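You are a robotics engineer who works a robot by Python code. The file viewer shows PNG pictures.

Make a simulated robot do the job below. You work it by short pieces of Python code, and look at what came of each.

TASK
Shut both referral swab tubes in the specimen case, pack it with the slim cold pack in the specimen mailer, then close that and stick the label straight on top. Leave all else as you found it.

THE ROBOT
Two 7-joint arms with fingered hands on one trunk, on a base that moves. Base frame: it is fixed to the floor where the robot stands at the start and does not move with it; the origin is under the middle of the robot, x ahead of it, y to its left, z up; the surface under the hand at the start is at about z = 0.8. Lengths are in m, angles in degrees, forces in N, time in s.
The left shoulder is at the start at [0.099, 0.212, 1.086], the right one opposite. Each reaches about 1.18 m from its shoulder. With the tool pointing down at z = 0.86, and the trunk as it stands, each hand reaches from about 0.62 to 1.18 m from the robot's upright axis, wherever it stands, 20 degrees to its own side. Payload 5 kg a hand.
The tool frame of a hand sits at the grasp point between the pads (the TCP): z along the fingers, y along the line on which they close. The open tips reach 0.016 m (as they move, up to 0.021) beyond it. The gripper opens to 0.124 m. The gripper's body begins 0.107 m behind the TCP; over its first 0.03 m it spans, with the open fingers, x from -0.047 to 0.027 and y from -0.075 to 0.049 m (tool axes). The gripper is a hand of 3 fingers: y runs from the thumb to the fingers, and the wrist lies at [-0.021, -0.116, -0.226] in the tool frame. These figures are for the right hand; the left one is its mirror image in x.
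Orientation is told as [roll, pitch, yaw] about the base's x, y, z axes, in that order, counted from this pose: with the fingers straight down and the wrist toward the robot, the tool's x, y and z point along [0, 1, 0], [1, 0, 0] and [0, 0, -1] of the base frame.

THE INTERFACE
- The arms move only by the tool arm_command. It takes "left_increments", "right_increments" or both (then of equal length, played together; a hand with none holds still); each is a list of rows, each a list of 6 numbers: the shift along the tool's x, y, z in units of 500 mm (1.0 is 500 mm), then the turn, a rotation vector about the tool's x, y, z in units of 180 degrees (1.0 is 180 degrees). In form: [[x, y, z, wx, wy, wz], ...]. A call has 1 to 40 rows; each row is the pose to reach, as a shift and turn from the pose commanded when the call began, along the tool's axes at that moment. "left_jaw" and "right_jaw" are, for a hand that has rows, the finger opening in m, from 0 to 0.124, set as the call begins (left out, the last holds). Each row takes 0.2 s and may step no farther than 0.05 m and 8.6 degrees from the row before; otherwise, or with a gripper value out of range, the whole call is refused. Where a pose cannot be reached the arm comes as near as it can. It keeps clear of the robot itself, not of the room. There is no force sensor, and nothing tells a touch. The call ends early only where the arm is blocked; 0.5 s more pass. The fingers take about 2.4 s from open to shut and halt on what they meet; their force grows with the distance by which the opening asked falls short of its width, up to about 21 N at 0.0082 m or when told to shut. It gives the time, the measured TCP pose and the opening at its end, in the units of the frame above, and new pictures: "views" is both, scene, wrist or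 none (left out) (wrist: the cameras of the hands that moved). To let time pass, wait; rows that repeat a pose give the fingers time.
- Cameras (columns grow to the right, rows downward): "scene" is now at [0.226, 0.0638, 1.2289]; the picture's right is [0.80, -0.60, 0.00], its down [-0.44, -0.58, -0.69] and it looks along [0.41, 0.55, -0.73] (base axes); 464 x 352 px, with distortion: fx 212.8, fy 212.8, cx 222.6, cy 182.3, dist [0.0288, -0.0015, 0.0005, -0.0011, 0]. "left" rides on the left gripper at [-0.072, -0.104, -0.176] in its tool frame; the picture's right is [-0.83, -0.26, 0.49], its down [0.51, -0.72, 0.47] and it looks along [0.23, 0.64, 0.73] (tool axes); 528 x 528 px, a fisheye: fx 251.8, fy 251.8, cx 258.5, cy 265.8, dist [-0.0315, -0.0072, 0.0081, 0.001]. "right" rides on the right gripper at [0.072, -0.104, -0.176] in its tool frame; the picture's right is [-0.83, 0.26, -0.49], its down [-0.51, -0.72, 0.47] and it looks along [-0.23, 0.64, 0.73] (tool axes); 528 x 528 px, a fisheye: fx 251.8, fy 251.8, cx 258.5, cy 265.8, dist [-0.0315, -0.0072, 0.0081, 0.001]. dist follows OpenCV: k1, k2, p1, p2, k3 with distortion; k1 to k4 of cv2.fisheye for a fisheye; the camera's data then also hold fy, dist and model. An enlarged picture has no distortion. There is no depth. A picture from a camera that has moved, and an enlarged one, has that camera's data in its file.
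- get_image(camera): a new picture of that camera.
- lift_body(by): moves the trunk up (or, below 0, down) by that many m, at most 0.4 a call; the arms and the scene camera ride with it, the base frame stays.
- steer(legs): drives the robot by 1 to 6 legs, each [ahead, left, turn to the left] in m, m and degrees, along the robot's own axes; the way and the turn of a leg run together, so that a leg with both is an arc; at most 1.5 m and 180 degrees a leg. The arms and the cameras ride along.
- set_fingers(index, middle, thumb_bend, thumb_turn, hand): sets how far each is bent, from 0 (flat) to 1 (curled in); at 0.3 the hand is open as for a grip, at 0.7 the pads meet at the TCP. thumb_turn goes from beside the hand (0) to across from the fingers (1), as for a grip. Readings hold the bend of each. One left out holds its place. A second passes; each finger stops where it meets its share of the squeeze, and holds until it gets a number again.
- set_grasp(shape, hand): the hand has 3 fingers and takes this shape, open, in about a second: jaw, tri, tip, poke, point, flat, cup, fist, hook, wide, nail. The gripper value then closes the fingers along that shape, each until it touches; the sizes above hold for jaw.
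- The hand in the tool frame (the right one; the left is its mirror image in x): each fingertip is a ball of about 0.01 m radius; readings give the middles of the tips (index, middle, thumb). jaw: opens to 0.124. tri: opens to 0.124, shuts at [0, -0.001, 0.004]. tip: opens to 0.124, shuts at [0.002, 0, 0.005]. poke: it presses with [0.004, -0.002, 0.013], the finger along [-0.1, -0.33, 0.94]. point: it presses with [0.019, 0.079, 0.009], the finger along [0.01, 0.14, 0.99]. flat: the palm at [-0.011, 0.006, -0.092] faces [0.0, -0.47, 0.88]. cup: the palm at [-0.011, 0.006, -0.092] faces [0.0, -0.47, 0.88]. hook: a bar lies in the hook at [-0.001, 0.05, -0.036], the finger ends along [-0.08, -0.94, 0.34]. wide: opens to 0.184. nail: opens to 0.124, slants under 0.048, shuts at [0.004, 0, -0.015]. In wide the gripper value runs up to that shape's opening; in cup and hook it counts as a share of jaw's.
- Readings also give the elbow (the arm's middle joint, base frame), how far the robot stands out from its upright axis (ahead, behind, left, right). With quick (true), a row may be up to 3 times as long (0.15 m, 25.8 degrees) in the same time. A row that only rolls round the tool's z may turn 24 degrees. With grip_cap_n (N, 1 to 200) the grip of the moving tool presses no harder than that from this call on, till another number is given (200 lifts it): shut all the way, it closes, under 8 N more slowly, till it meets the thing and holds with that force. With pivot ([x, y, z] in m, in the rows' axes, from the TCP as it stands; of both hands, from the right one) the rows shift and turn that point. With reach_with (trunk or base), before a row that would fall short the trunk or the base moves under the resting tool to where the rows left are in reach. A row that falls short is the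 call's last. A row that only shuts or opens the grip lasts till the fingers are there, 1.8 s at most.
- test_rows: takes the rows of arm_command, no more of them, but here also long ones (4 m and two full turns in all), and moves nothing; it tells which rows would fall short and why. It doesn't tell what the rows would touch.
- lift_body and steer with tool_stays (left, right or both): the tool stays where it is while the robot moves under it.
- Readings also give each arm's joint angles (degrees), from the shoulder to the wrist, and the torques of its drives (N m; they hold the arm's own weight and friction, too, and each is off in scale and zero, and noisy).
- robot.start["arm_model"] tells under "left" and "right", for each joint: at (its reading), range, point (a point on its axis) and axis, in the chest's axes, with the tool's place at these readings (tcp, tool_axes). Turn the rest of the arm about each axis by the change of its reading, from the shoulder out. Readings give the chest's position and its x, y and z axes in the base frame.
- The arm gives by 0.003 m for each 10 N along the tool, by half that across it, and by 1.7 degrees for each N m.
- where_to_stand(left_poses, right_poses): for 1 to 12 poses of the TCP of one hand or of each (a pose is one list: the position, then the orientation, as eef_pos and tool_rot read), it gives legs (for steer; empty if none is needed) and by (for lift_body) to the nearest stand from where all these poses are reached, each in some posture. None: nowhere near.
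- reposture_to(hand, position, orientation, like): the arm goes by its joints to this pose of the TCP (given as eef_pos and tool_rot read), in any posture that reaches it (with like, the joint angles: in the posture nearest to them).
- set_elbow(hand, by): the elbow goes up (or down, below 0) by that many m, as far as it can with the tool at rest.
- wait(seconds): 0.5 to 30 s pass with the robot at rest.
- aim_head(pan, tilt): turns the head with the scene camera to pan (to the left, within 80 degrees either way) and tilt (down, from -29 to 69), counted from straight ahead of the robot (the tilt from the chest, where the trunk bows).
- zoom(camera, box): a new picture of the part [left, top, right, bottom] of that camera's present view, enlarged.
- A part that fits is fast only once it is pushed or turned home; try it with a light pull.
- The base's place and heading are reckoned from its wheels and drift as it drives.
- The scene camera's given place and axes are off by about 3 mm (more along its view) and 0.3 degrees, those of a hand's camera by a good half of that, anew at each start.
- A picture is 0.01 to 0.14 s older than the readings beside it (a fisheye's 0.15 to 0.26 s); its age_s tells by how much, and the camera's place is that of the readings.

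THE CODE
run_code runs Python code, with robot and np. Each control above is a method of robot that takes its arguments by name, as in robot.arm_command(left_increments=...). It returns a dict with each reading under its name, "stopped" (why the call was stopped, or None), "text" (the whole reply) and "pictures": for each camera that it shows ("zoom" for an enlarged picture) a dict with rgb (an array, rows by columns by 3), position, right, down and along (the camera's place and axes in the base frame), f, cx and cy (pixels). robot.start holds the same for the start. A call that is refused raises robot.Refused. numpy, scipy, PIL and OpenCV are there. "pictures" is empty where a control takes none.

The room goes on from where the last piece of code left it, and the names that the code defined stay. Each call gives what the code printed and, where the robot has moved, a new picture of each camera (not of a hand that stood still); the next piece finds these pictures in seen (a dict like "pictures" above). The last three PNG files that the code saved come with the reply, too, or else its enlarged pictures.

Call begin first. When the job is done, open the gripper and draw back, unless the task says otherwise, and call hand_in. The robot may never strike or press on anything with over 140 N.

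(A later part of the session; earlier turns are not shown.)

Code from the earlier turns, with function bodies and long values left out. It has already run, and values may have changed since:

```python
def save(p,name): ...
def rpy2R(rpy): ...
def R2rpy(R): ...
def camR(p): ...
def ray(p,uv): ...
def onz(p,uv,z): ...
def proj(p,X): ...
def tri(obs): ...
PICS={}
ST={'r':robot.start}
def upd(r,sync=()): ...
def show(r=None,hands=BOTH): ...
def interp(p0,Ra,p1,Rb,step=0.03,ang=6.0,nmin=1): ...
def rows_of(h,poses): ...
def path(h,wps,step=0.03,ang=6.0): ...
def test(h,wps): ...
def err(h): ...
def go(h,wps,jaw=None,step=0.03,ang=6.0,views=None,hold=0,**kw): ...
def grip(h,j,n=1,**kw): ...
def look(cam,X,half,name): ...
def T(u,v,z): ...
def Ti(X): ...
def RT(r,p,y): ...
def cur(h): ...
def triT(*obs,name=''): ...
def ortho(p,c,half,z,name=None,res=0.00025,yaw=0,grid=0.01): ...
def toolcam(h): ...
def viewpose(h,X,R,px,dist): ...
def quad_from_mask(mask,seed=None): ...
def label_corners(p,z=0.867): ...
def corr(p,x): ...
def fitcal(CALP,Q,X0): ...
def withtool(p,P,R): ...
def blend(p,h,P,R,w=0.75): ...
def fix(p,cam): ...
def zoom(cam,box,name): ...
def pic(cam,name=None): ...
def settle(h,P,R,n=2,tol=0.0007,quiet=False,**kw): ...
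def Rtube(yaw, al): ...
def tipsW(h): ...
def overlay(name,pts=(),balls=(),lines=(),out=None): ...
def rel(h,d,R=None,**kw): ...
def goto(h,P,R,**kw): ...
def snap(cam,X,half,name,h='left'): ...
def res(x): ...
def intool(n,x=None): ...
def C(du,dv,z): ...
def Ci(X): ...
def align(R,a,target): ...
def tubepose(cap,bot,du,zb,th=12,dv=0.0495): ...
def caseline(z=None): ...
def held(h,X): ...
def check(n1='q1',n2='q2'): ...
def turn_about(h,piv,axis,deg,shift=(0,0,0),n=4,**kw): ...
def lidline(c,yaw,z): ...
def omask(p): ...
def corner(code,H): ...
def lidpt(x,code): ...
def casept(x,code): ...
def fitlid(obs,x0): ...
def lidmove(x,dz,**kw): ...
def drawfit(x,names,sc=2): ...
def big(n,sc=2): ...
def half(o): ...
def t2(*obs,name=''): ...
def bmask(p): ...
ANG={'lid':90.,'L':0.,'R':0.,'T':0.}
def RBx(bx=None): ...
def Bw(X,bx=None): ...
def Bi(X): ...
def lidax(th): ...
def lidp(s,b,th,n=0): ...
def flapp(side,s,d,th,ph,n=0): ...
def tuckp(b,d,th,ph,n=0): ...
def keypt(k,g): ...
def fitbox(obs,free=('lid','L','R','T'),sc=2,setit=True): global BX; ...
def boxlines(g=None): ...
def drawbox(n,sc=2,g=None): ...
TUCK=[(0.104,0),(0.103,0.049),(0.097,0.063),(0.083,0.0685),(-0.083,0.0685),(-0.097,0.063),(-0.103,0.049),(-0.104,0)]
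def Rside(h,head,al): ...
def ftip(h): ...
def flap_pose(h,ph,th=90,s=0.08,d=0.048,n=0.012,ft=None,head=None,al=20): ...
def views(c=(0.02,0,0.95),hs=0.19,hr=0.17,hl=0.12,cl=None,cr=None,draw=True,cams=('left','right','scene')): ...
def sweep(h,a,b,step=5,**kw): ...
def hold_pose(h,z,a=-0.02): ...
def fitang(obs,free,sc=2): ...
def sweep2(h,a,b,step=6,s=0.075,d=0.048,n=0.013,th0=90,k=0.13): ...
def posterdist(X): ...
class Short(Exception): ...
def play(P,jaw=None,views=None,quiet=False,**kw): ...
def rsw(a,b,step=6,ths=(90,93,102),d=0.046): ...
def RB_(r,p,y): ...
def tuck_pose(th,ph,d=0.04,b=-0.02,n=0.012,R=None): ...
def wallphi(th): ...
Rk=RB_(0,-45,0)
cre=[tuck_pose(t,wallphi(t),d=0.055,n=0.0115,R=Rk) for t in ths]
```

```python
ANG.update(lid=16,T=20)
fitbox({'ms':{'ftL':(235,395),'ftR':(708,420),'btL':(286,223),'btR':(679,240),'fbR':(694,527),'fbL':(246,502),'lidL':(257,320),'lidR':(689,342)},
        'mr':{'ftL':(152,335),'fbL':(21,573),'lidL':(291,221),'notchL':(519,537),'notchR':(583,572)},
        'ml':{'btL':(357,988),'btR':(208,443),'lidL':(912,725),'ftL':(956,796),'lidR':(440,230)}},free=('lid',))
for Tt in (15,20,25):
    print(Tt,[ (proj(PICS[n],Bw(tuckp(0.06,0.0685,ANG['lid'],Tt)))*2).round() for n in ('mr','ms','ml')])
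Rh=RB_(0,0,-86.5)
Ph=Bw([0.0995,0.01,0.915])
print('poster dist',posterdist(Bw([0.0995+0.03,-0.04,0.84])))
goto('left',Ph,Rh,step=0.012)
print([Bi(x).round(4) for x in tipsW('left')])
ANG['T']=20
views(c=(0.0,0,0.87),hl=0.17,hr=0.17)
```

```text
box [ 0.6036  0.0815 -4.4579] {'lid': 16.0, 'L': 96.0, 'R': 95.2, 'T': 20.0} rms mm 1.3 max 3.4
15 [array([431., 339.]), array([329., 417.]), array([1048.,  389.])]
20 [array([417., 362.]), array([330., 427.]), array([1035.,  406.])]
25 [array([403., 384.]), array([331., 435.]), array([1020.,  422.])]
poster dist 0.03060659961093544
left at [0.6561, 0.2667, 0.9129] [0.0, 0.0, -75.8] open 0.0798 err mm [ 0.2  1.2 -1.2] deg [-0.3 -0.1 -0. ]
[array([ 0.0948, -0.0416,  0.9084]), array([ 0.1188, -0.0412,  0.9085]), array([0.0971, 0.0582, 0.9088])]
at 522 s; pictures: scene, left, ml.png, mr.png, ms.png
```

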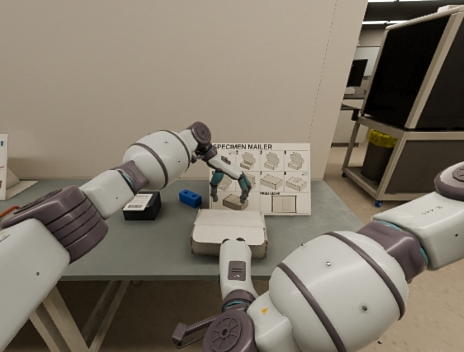

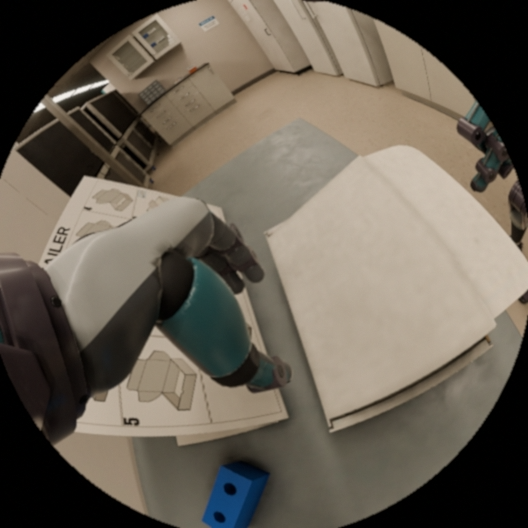

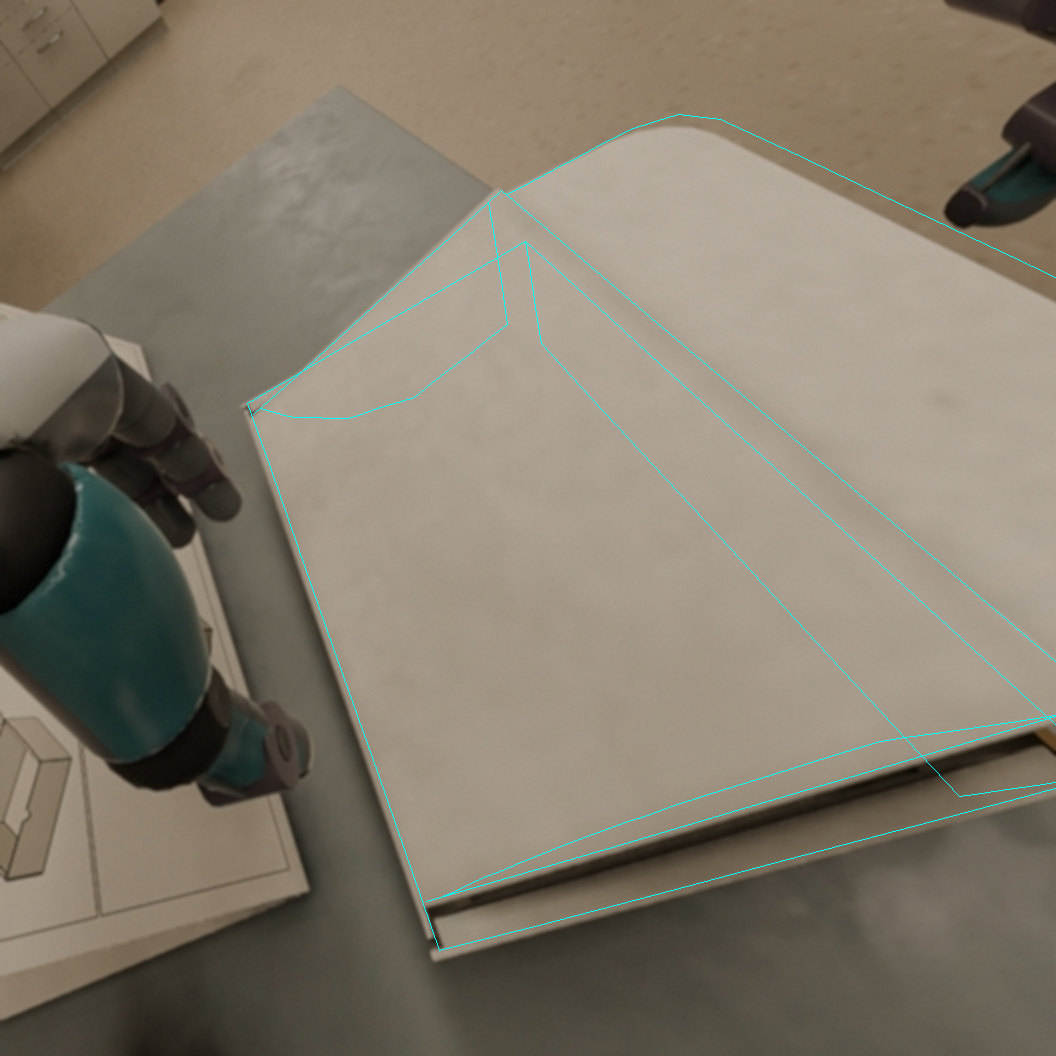

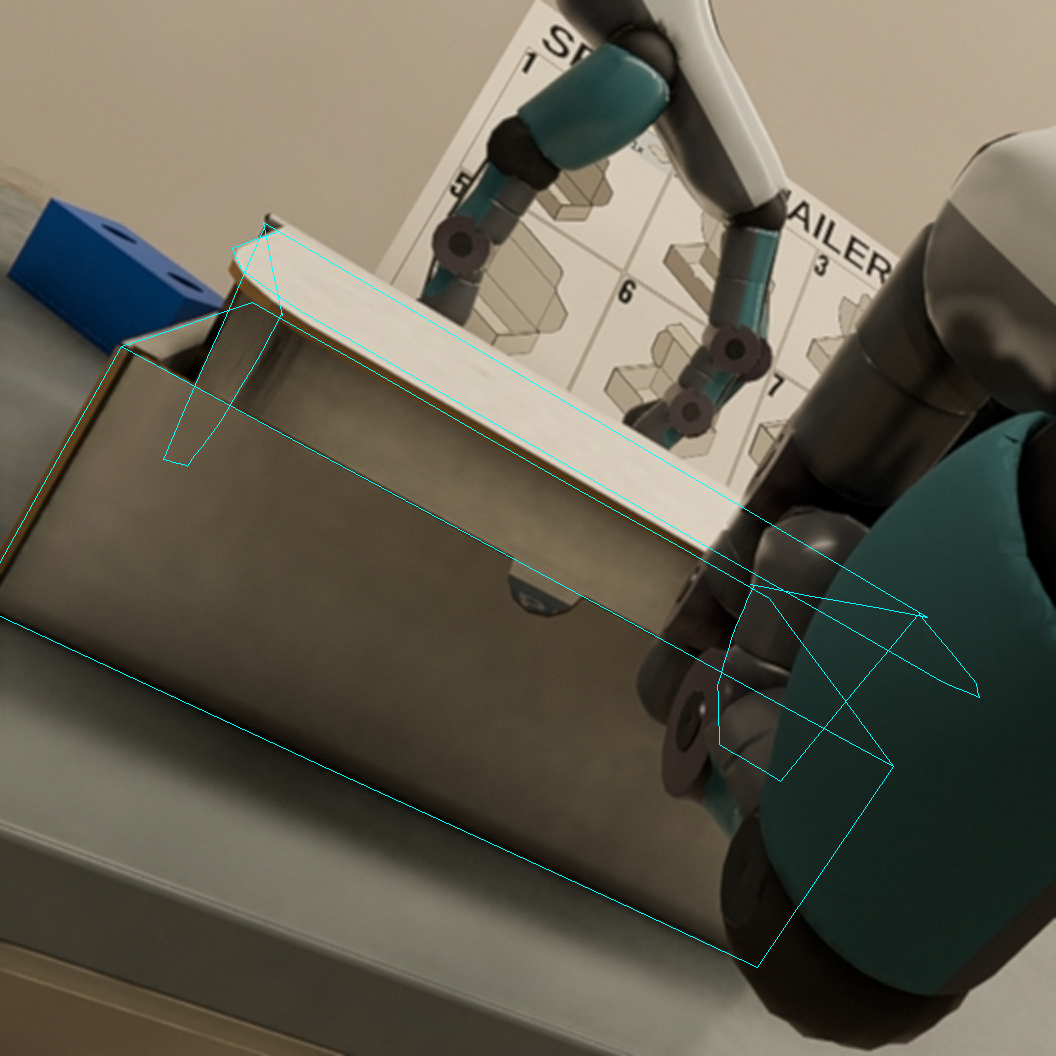

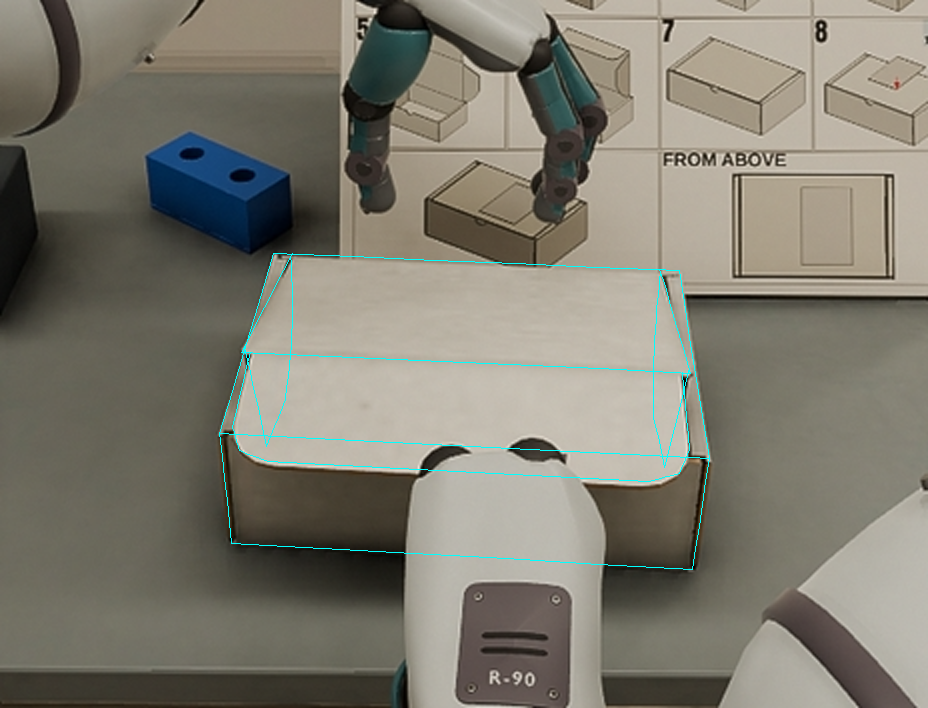

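```python
from scipy.spatial.transform import Rotation as Rot
Rh2=RBx()@Rot.from_euler('y',10,degrees=True).as_matrix()@rpy2R([0,0,-85.5])
print('tool z in box frame',(RBx().T@Rh2[:,2]).round(3))
tl=[np.linalg.inv(rpy2R(ST['r']['left_tool_rot']))@(x-np.array(ST['r']['left_eef_pos'])) for x in tipsW('left')]
mid=(tl[0]+tl[2])/2
Ph=Bw([0.0935,0.005,0.861])-Rh2@mid
print([Bi(Ph+Rh2@x).round(4) for x in tl])
for nm,x in dict(midtip=tl[1]+[0.012,0,0],body=[0.047,0.05,-0.11],body2=[0.047,-0.075,-0.137],wrist=[0.021+0.06,-0.116,-0.226],cam=[-0.072,-0.104,-0.176]).items():
    X=Ph+Rh2@np.array(x); print(nm,Bi(X).round(3),round(float(posterdist(X)),3))
print(test('left',[(Ph+[0,0,0.05],Rh2),(Ph,Rh2)]))
```

```text
tool z in box frame [-0.174 -0.    -0.985]
[array([ 0.0935, -0.0449,  0.8608]), array([ 0.1171, -0.0439,  0.8567]), array([0.0935, 0.0549, 0.8612])]
midtip [ 0.129 -0.043  0.855] 0.038
body [ 0.167 -0.041  0.964] 0.058
body2 [0.162 0.083 0.992] 0.069
wrist [0.208 0.127 1.075] 0.066
cam [0.05  0.103 1.052] 0.194
every row is in reach
left fingertips at the last pose, as now bent (base frame): [[0.66, 0.215, 0.859], [0.683, 0.22, 0.855], [0.641, 0.312, 0.86]]
at 522 s; pictures: scene
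```

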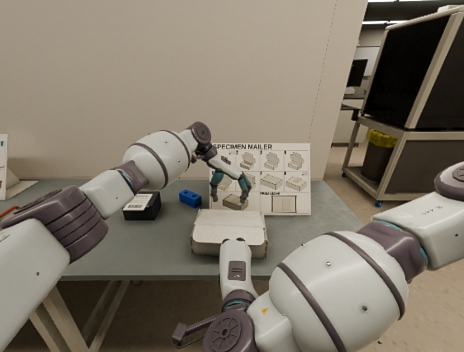

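```python
go('left',[(Ph+[0,0,0.05],Rh2),(Ph,Rh2)],step=0.012)
print([Bi(x).round(4) for x in tipsW('left')])
Rv=RB_(0,-75,0)
def fk(th,ph,d,n,tip,R=None,b=0.005):
    R=Rv if R is None else R
    return Bw(tuckp(b,d,th,ph,n))-R@np.array(tip),R
TH30=[0,-0.026,0.004]
chk=[(Bw([-0.19,-0.01,0.97]),Rk),(Bw([-0.18,0.005,0.96]),Rv),fk(16,20,0.09,-0.02,TH30),fk(16,20,0.053,-0.0115,TH30),fk(35,20,0.053,-0.0115,TH30),fk(56,20,0.053,-0.0115,TH30),fk(50,110,0.066,0,[0,0,0.008])]
print(test('right',chk))
```

```text
left at [0.656, 0.2648, 0.8614] [-9.9, 0.4, -74.2] open 0.0798 err mm [ 1.   1.6 -3.2] deg [-0.3 -0.2  0.3]
[array([ 0.0951, -0.0436,  0.8579]), array([ 0.1187, -0.0425,  0.8539]), array([0.0945, 0.0562, 0.8577])]
every row is in reach
right fingertips at the last pose, as now bent (base frame): [[0.502, 0.238, 0.935], [0.446, 0.21, 0.946], [0.449, 0.233, 0.944]]
at 524 s; pictures: scene, left
```

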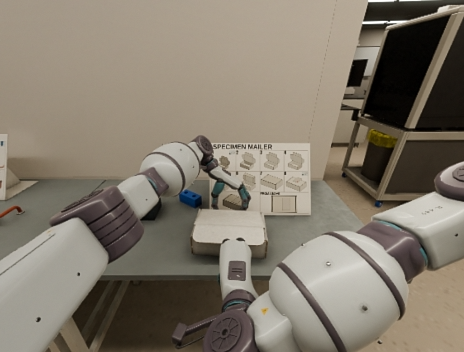

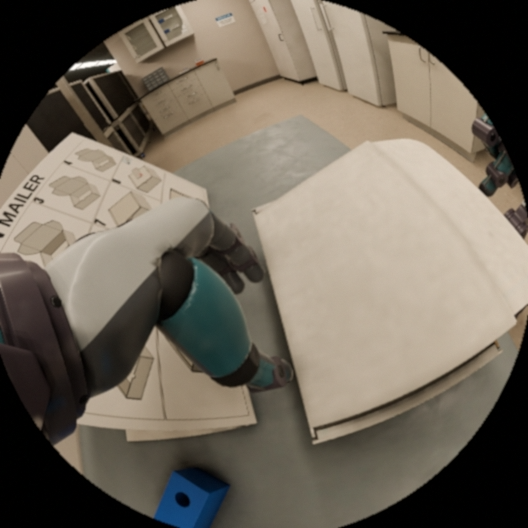

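```python
rel('left',RBx()@np.array([-0.0045,0,0.003]),step=0.004)
print([Bi(x).round(4) for x in tipsW('left')])
go('right',chk[:1],step=0.02)
upd(robot.set_grasp(shape='jaw',hand='right'))
go('right',chk[1:2],jaw=0.03,step=0.02,ang=6,hold=4)
go('right',chk[2:3],step=0.015,hold=1)
show(); print([Bi(x).round(4) for x in tipsW('right')], Bi(Bw(tuckp(0,0.066,16,20))))
views(c=(-0.08,0,0.9),hl=0.15,hr=0.12)
```

```text
left at [0.6517, 0.2639, 0.8665] [-9.9, 0.5, -74.2] open 0.0798 err mm [ 1.1  1.6 -1.1] deg [-0.3 -0.1  0.3]
[array([ 0.0907, -0.0436,  0.8629]), array([ 0.1143, -0.0425,  0.8589]), array([0.0901, 0.0562, 0.8628])]
right at [0.3741, 0.1951, 0.9719] [0.3, -44.6, 8.9] open 0.0 err mm [-1.2  1.5  1.9] deg [0.1 0.4 0.4]
right at [0.3821, 0.21, 0.9613] [0.8, -74.5, 10.2] open 0.0278 err mm [-0.2 -0.3  1.3] deg [ 0.1  0.5 -0.1]
right at [0.411, 0.2158, 0.9183] [0.8, -74.5, 10.2] open 0.0289 err mm [1.  0.1 1.6] deg [ 0.1  0.5 -0.1]
t 536.5 stopped None base [-0.2381, 0.0411, 15.6]
  left [0.6524, 0.2627, 0.8668] [-9.9, 0.4, -74.2] open 0.0807 J [111.8, 7.0, -68.0, 32.8, 104.0, -85.0, -63.9] elb [0.2299, 0.4185, 1.0863]
  right [0.411, 0.2158, 0.9183] [0.8, -74.5, 10.2] open 0.0289 J [47.7, 23.9, -53.6, 124.6, -75.5, -63.2, 76.0] elb [0.0732, -0.2638, 0.7342]
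[array([-0.1394,  0.0128,  0.941 ]), array([-0.1394, -0.0102,  0.9405]), array([-0.1549,  0.0054,  0.8917])] [-0.1321  0.      0.9122]
at 537 s; pictures: scene, right, left, ml.png, mr.png, ms.png
```

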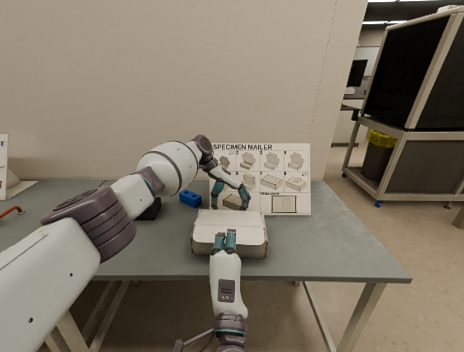

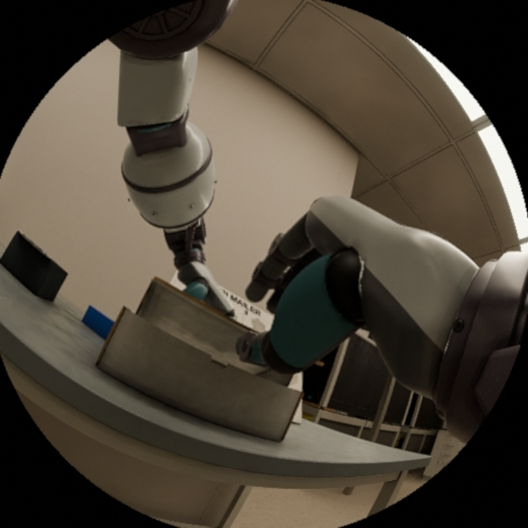

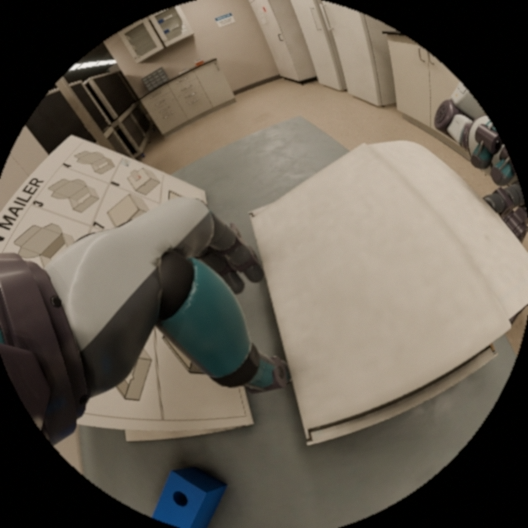

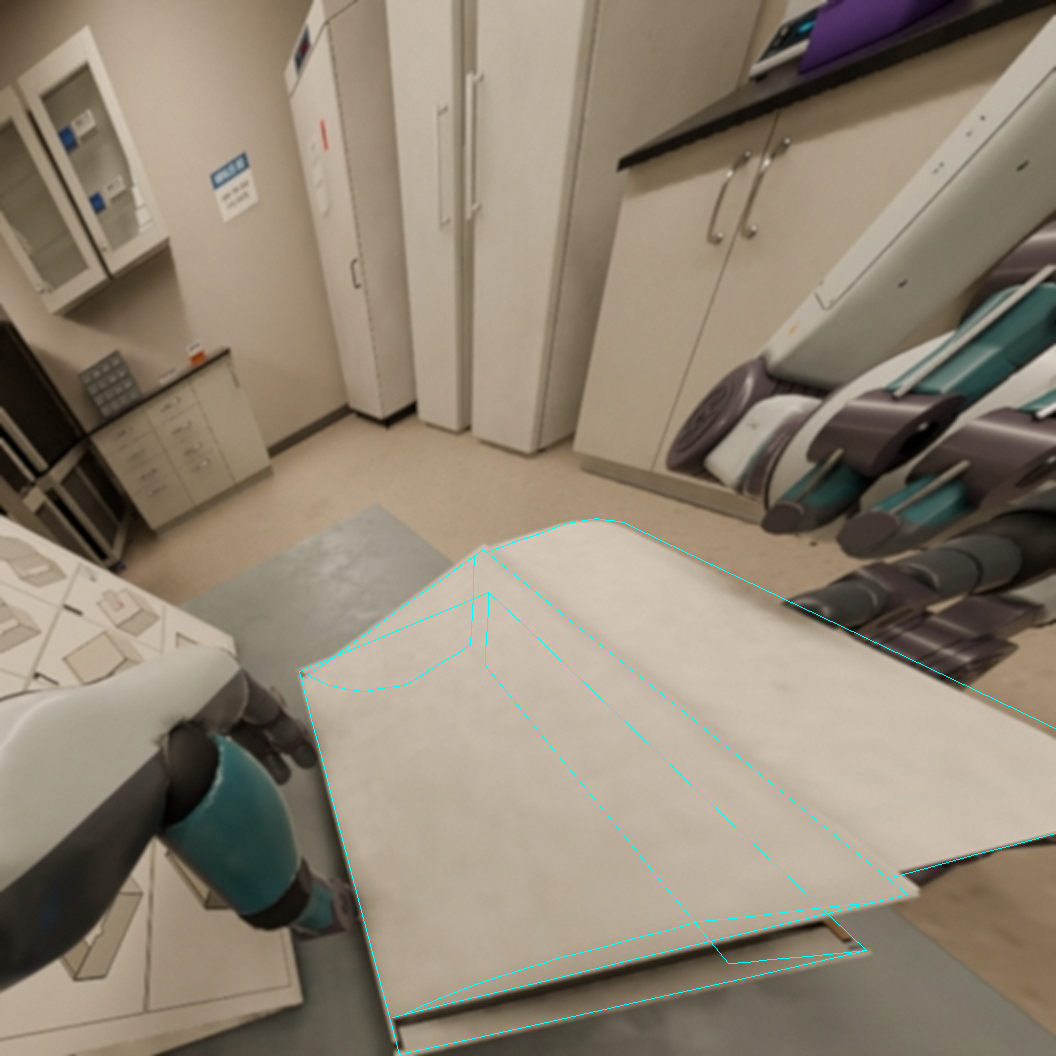

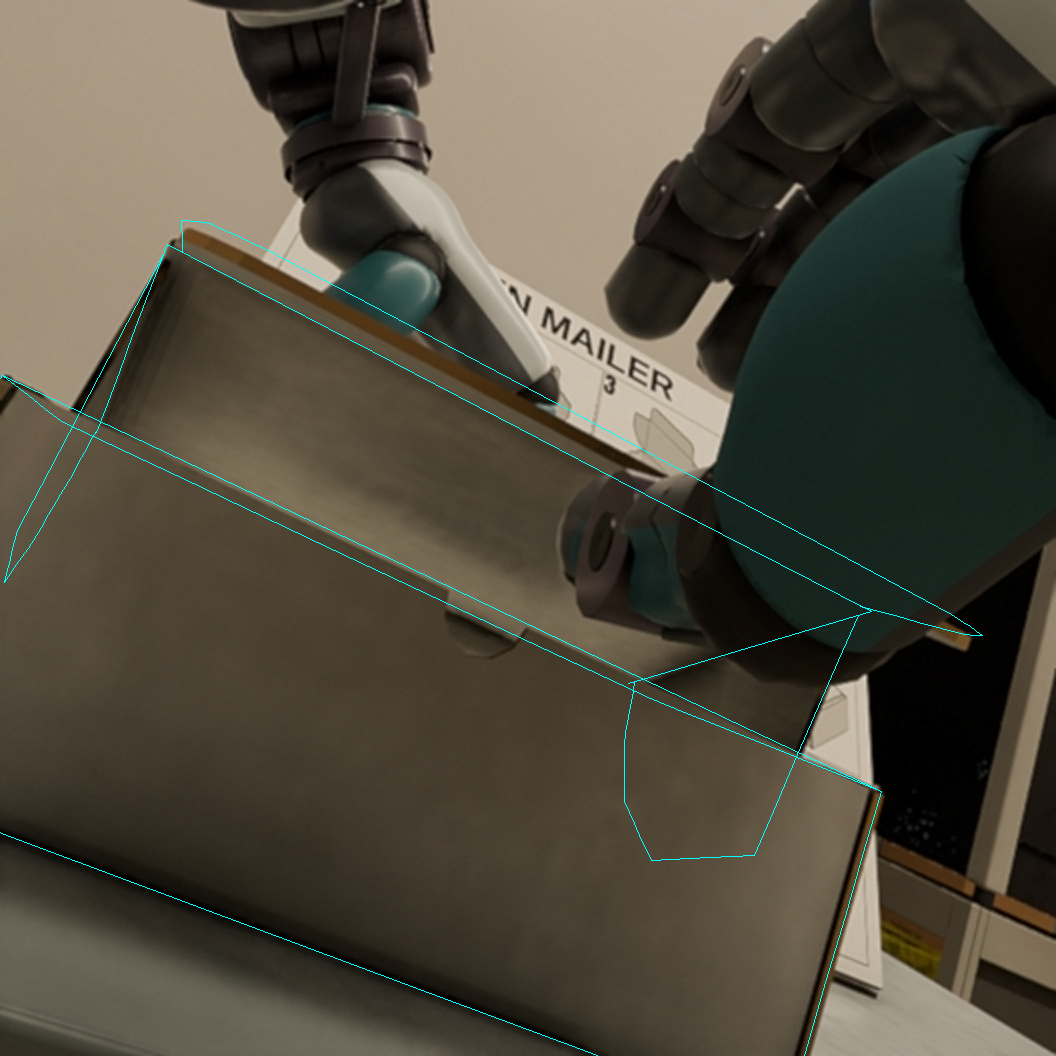

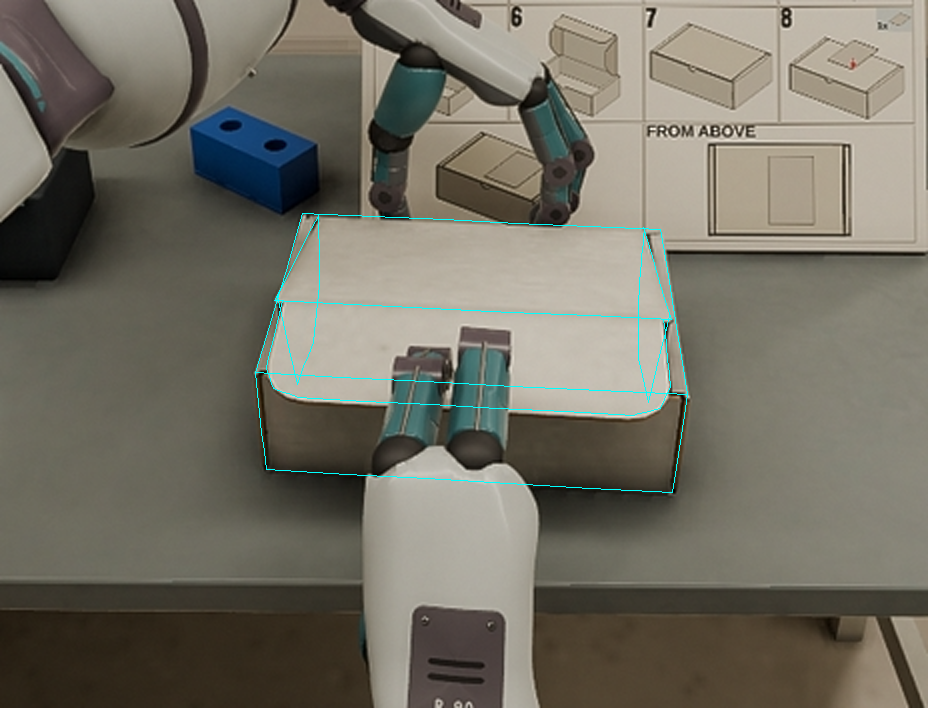

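```python
go('right',[fk(16,21,0.052,-0.017,TH30)],step=0.012)
go('right',[fk(t,19,0.052,-0.0115,TH30) for t in (18,24,30,36,42,48,53,57)],step=0.016,hold=2)
ANG.update(lid=56,T=18)
views(c=(-0.04,0,0.96),hl=0.12,hr=0.13,hs=0.17)
```

```text
right at [0.4462, 0.2226, 0.919] [0.8, -74.4, 10.2] open 0.0289 err mm [-1.1 -0.4 -2.5] deg [ 0.1  0.6 -0.1]
right at [0.5084, 0.2349, 1.0487] [0.8, -74.4, 10.2] open 0.0275 err mm [-1.7 -0.3 -0.5] deg [ 0.1  0.6 -0.1]
at 541 s; pictures: scene, right, ml.png, mr.png, ms.png
```

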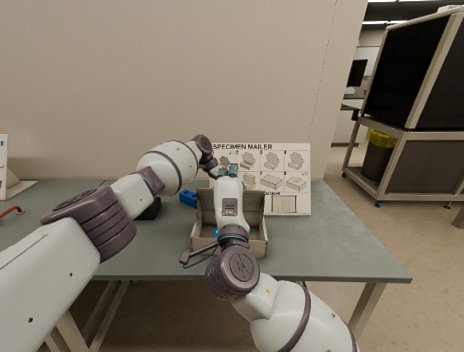

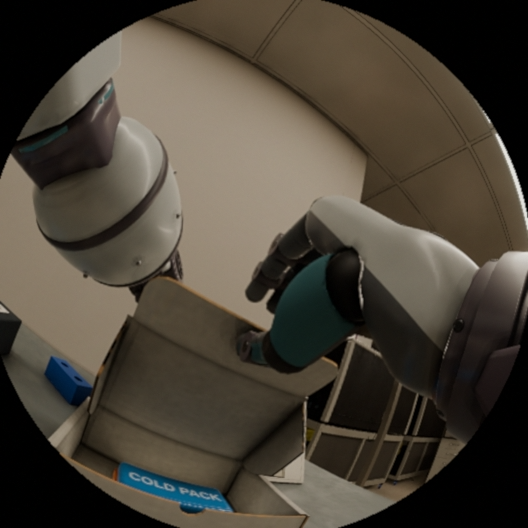

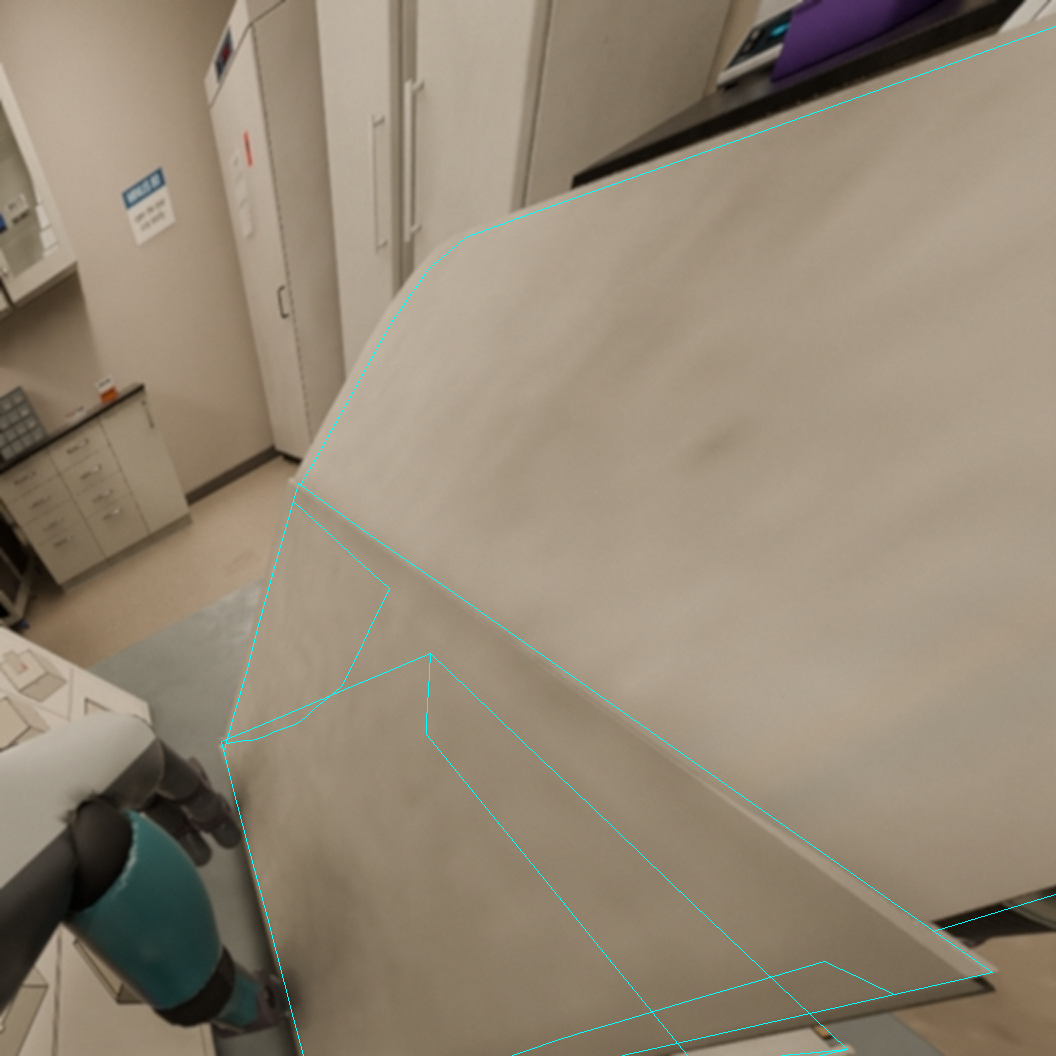

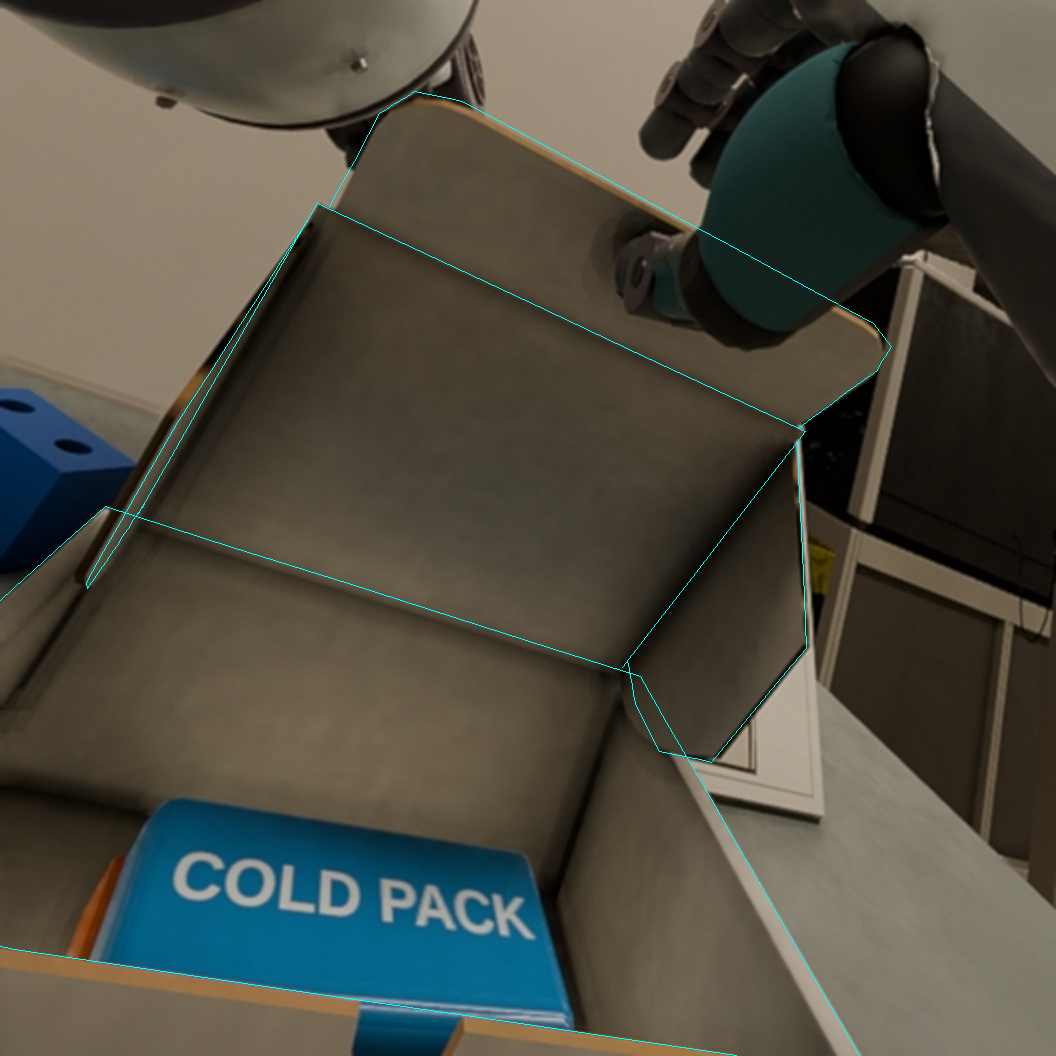

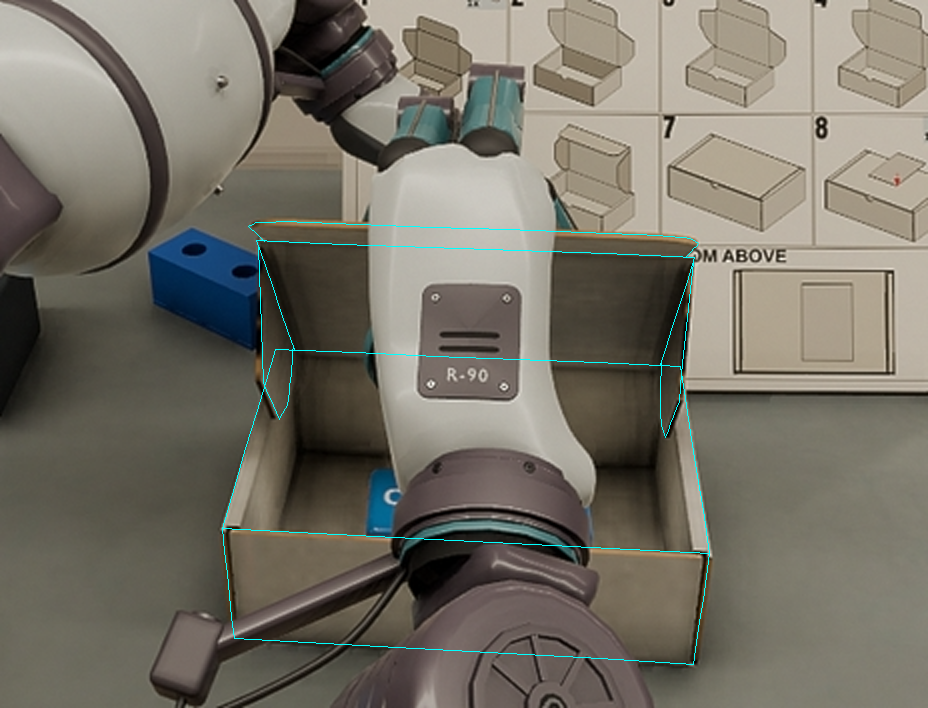

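```python
go('right',[fk(t,19,0.052,-0.0115,TH30) for t in (52,47,42,38)],step=0.014,hold=1)
look('right',Bw([-0.04,0,0.96]),0.13,'a'); ANG['lid']=38; drawbox('a')
show()
```

```text
right at [0.4674, 0.2279, 1.0] [0.8, -74.5, 10.2] open 0.028 err mm [-2.5  0.5  0.7] deg [ 0.1  0.5 -0.1]
t 543.1 stopped None base [-0.2381, 0.0411, 15.6]
  left [0.6526, 0.2627, 0.8666] [-9.9, 0.4, -74.2] open 0.0801 J [111.8, 6.9, -68.0, 32.7, 104.0, -85.0, -63.9] elb [0.2359, 0.4174, 1.0833]
  right [0.4674, 0.2279, 1.0] [0.8, -74.5, 10.2] open 0.028 J [56.7, 21.6, -49.1, 124.5, -62.6, -62.2, 67.2] elb [0.1395, -0.2317, 0.7532]
at 543 s; pictures: scene, right, a.png
```

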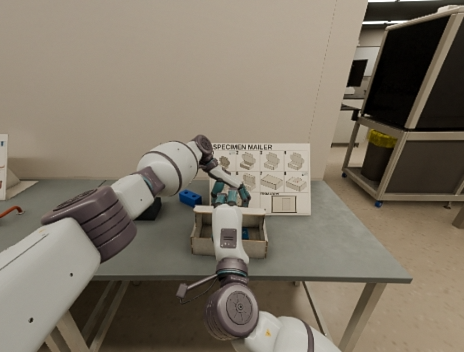

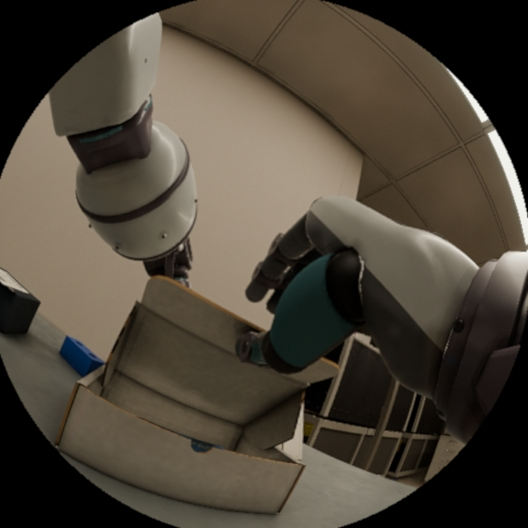

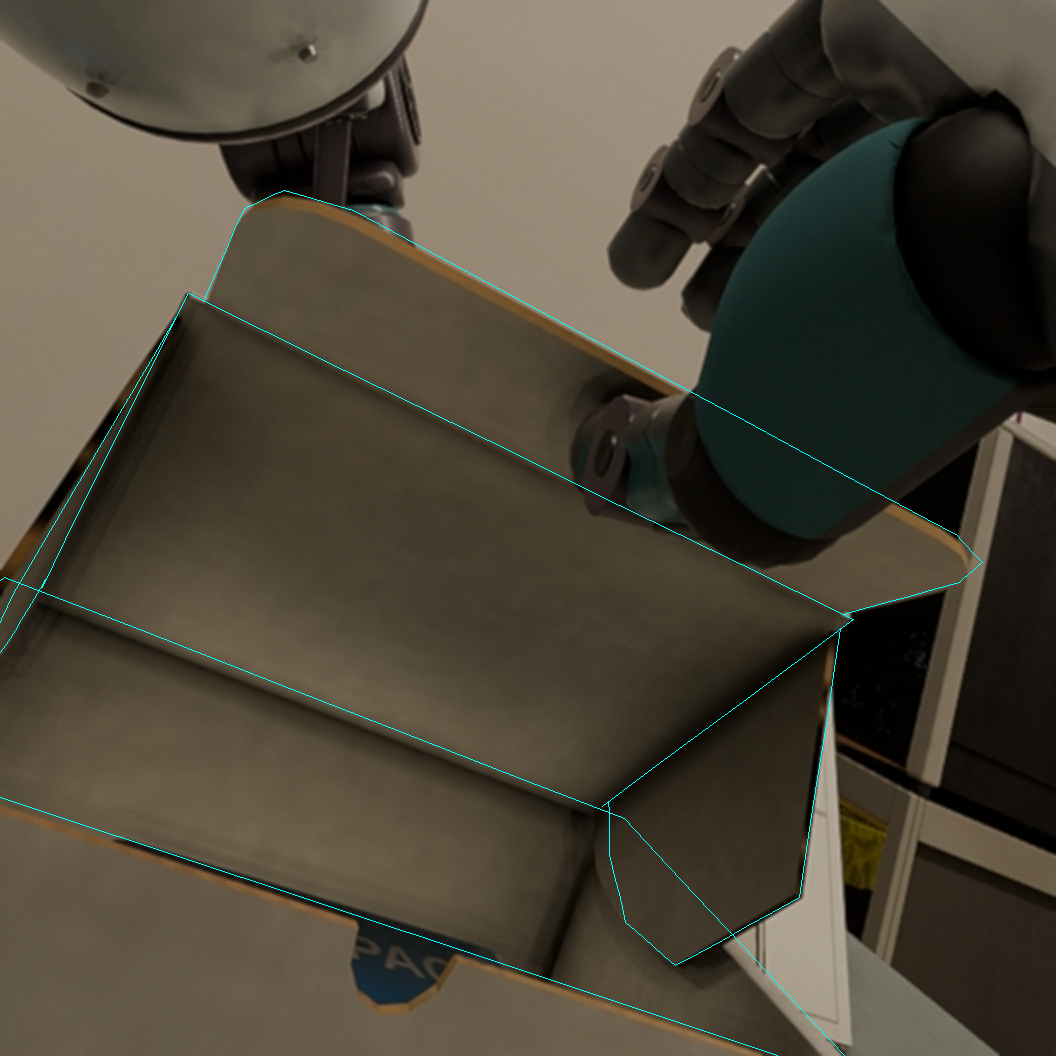

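```python
go('right',[fk(t,19,0.052,-0.0115,TH30) for t in (34,30,26,22)],step=0.014,hold=1)
ANG['lid']=26; ANG['T']=20
views(c=(-0.07,0,0.93),hl=0.12,hr=0.13,hs=0.17)
```

```text
right at [0.4478, 0.2233, 0.9509] [0.8, -74.5, 10.2] open 0.028 err mm [-2.3 -0.2  2.1] deg [ 0.1  0.5 -0.1]
at 544 s; pictures: scene, right, ml.png, mr.png, ms.png
```

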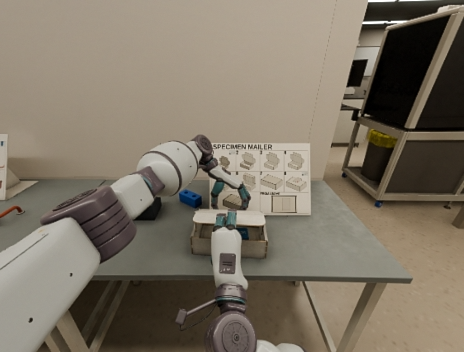

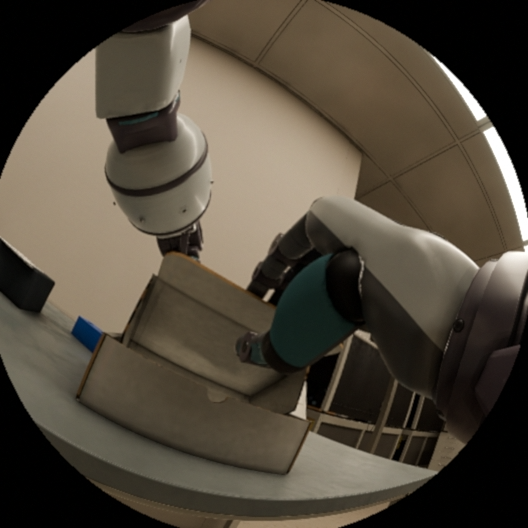

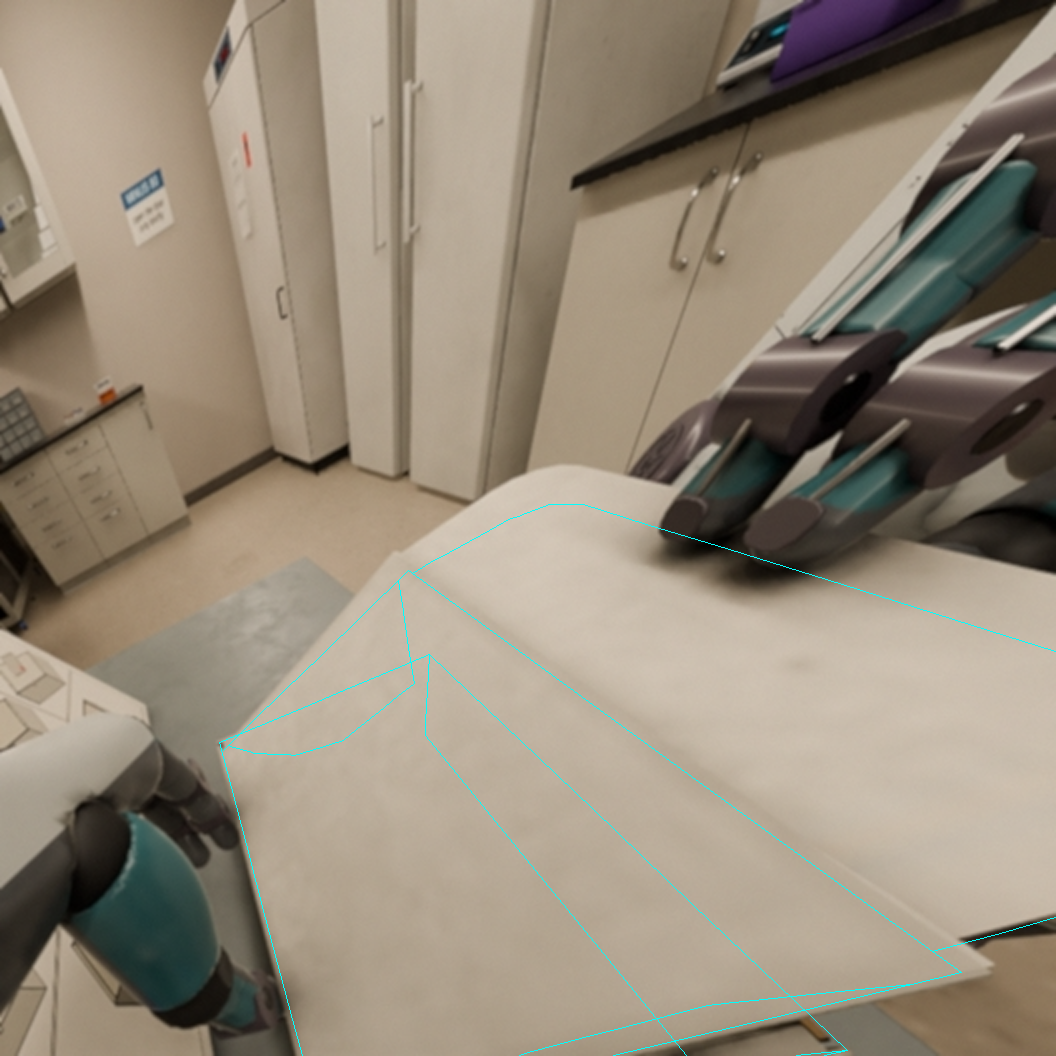

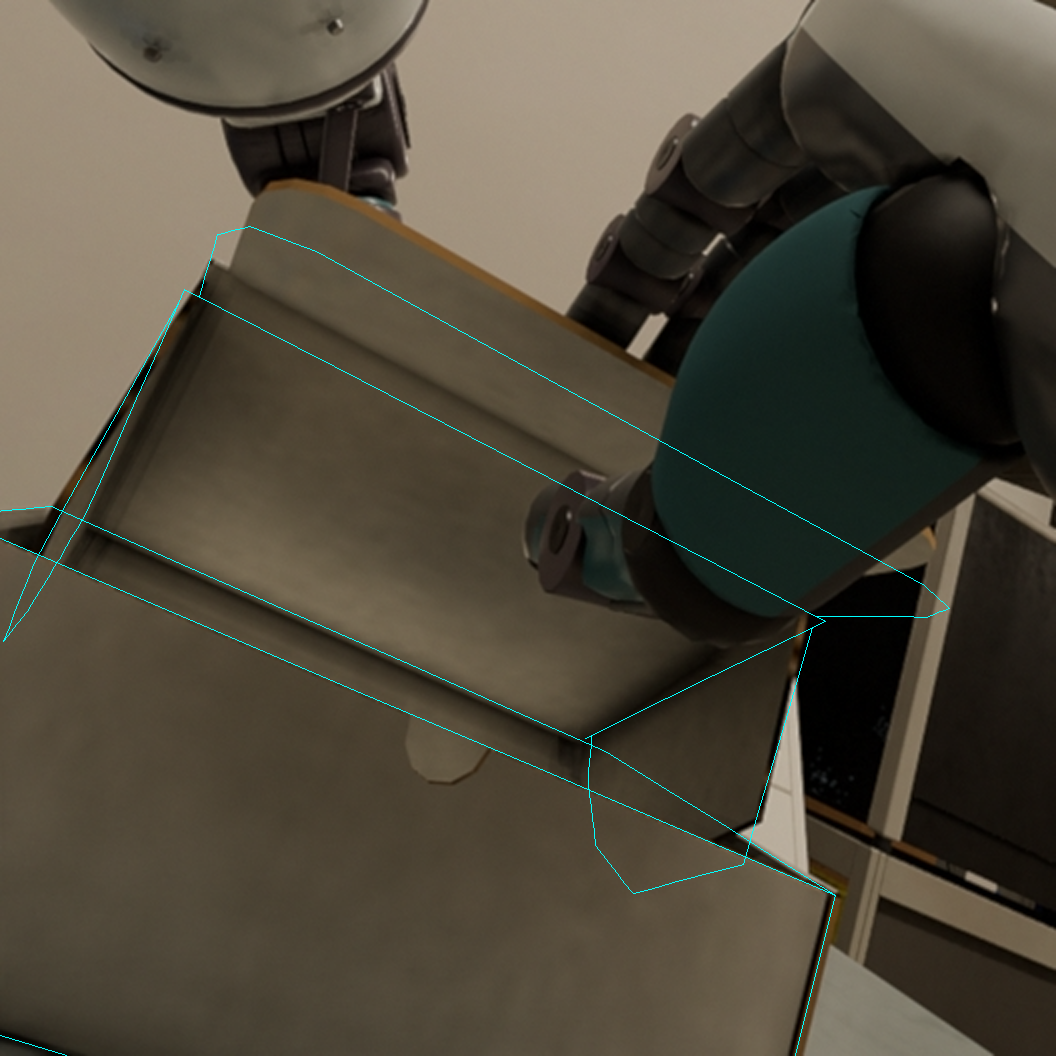

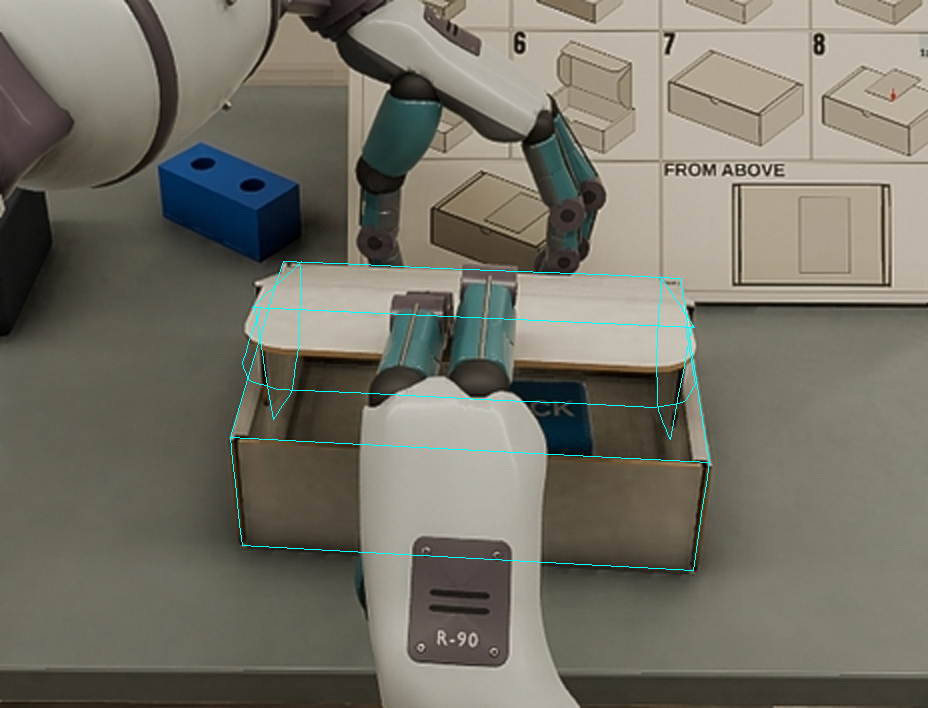

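```python
rel('right',RBx()@np.array([0,0,0.012]),step=0.012,quiet=True)
rel('right',RBx()@np.array([-0.04,0,0.0]),step=0.014,quiet=True)
rel('right',RBx()@np.array([0,0,0.008]),step=0.014,quiet=True)
grip('right',0.0,5,grip_cap_n=200)
print([Bi(x).round(4) for x in tipsW('right')])
ANG['lid']=32; ANG['T']=20
views(c=(-0.08,0,0.95),hl=0.10,hr=0.13,hs=0.17)
print(TUCK)
```

```text
right at [0.4092, 0.216, 0.9698] [0.8, -74.6, 10.3] open 0.0 err mm [-1.6  0.2  1. ] deg [0.1 0.4 0. ]
[array([-0.1461,  0.0148,  0.9735]), array([-0.1484, -0.0097,  0.9711]), array([-0.1529,  0.0042,  0.9628])]
[(0.104, 0), (0.103, 0.049), (0.097, 0.063), (0.083, 0.0685), (-0.083, 0.0685), (-0.097, 0.063), (-0.103, 0.049), (-0.104, 0)]
at 549 s; pictures: scene, right, ml.png, mr.png, ms.png
```

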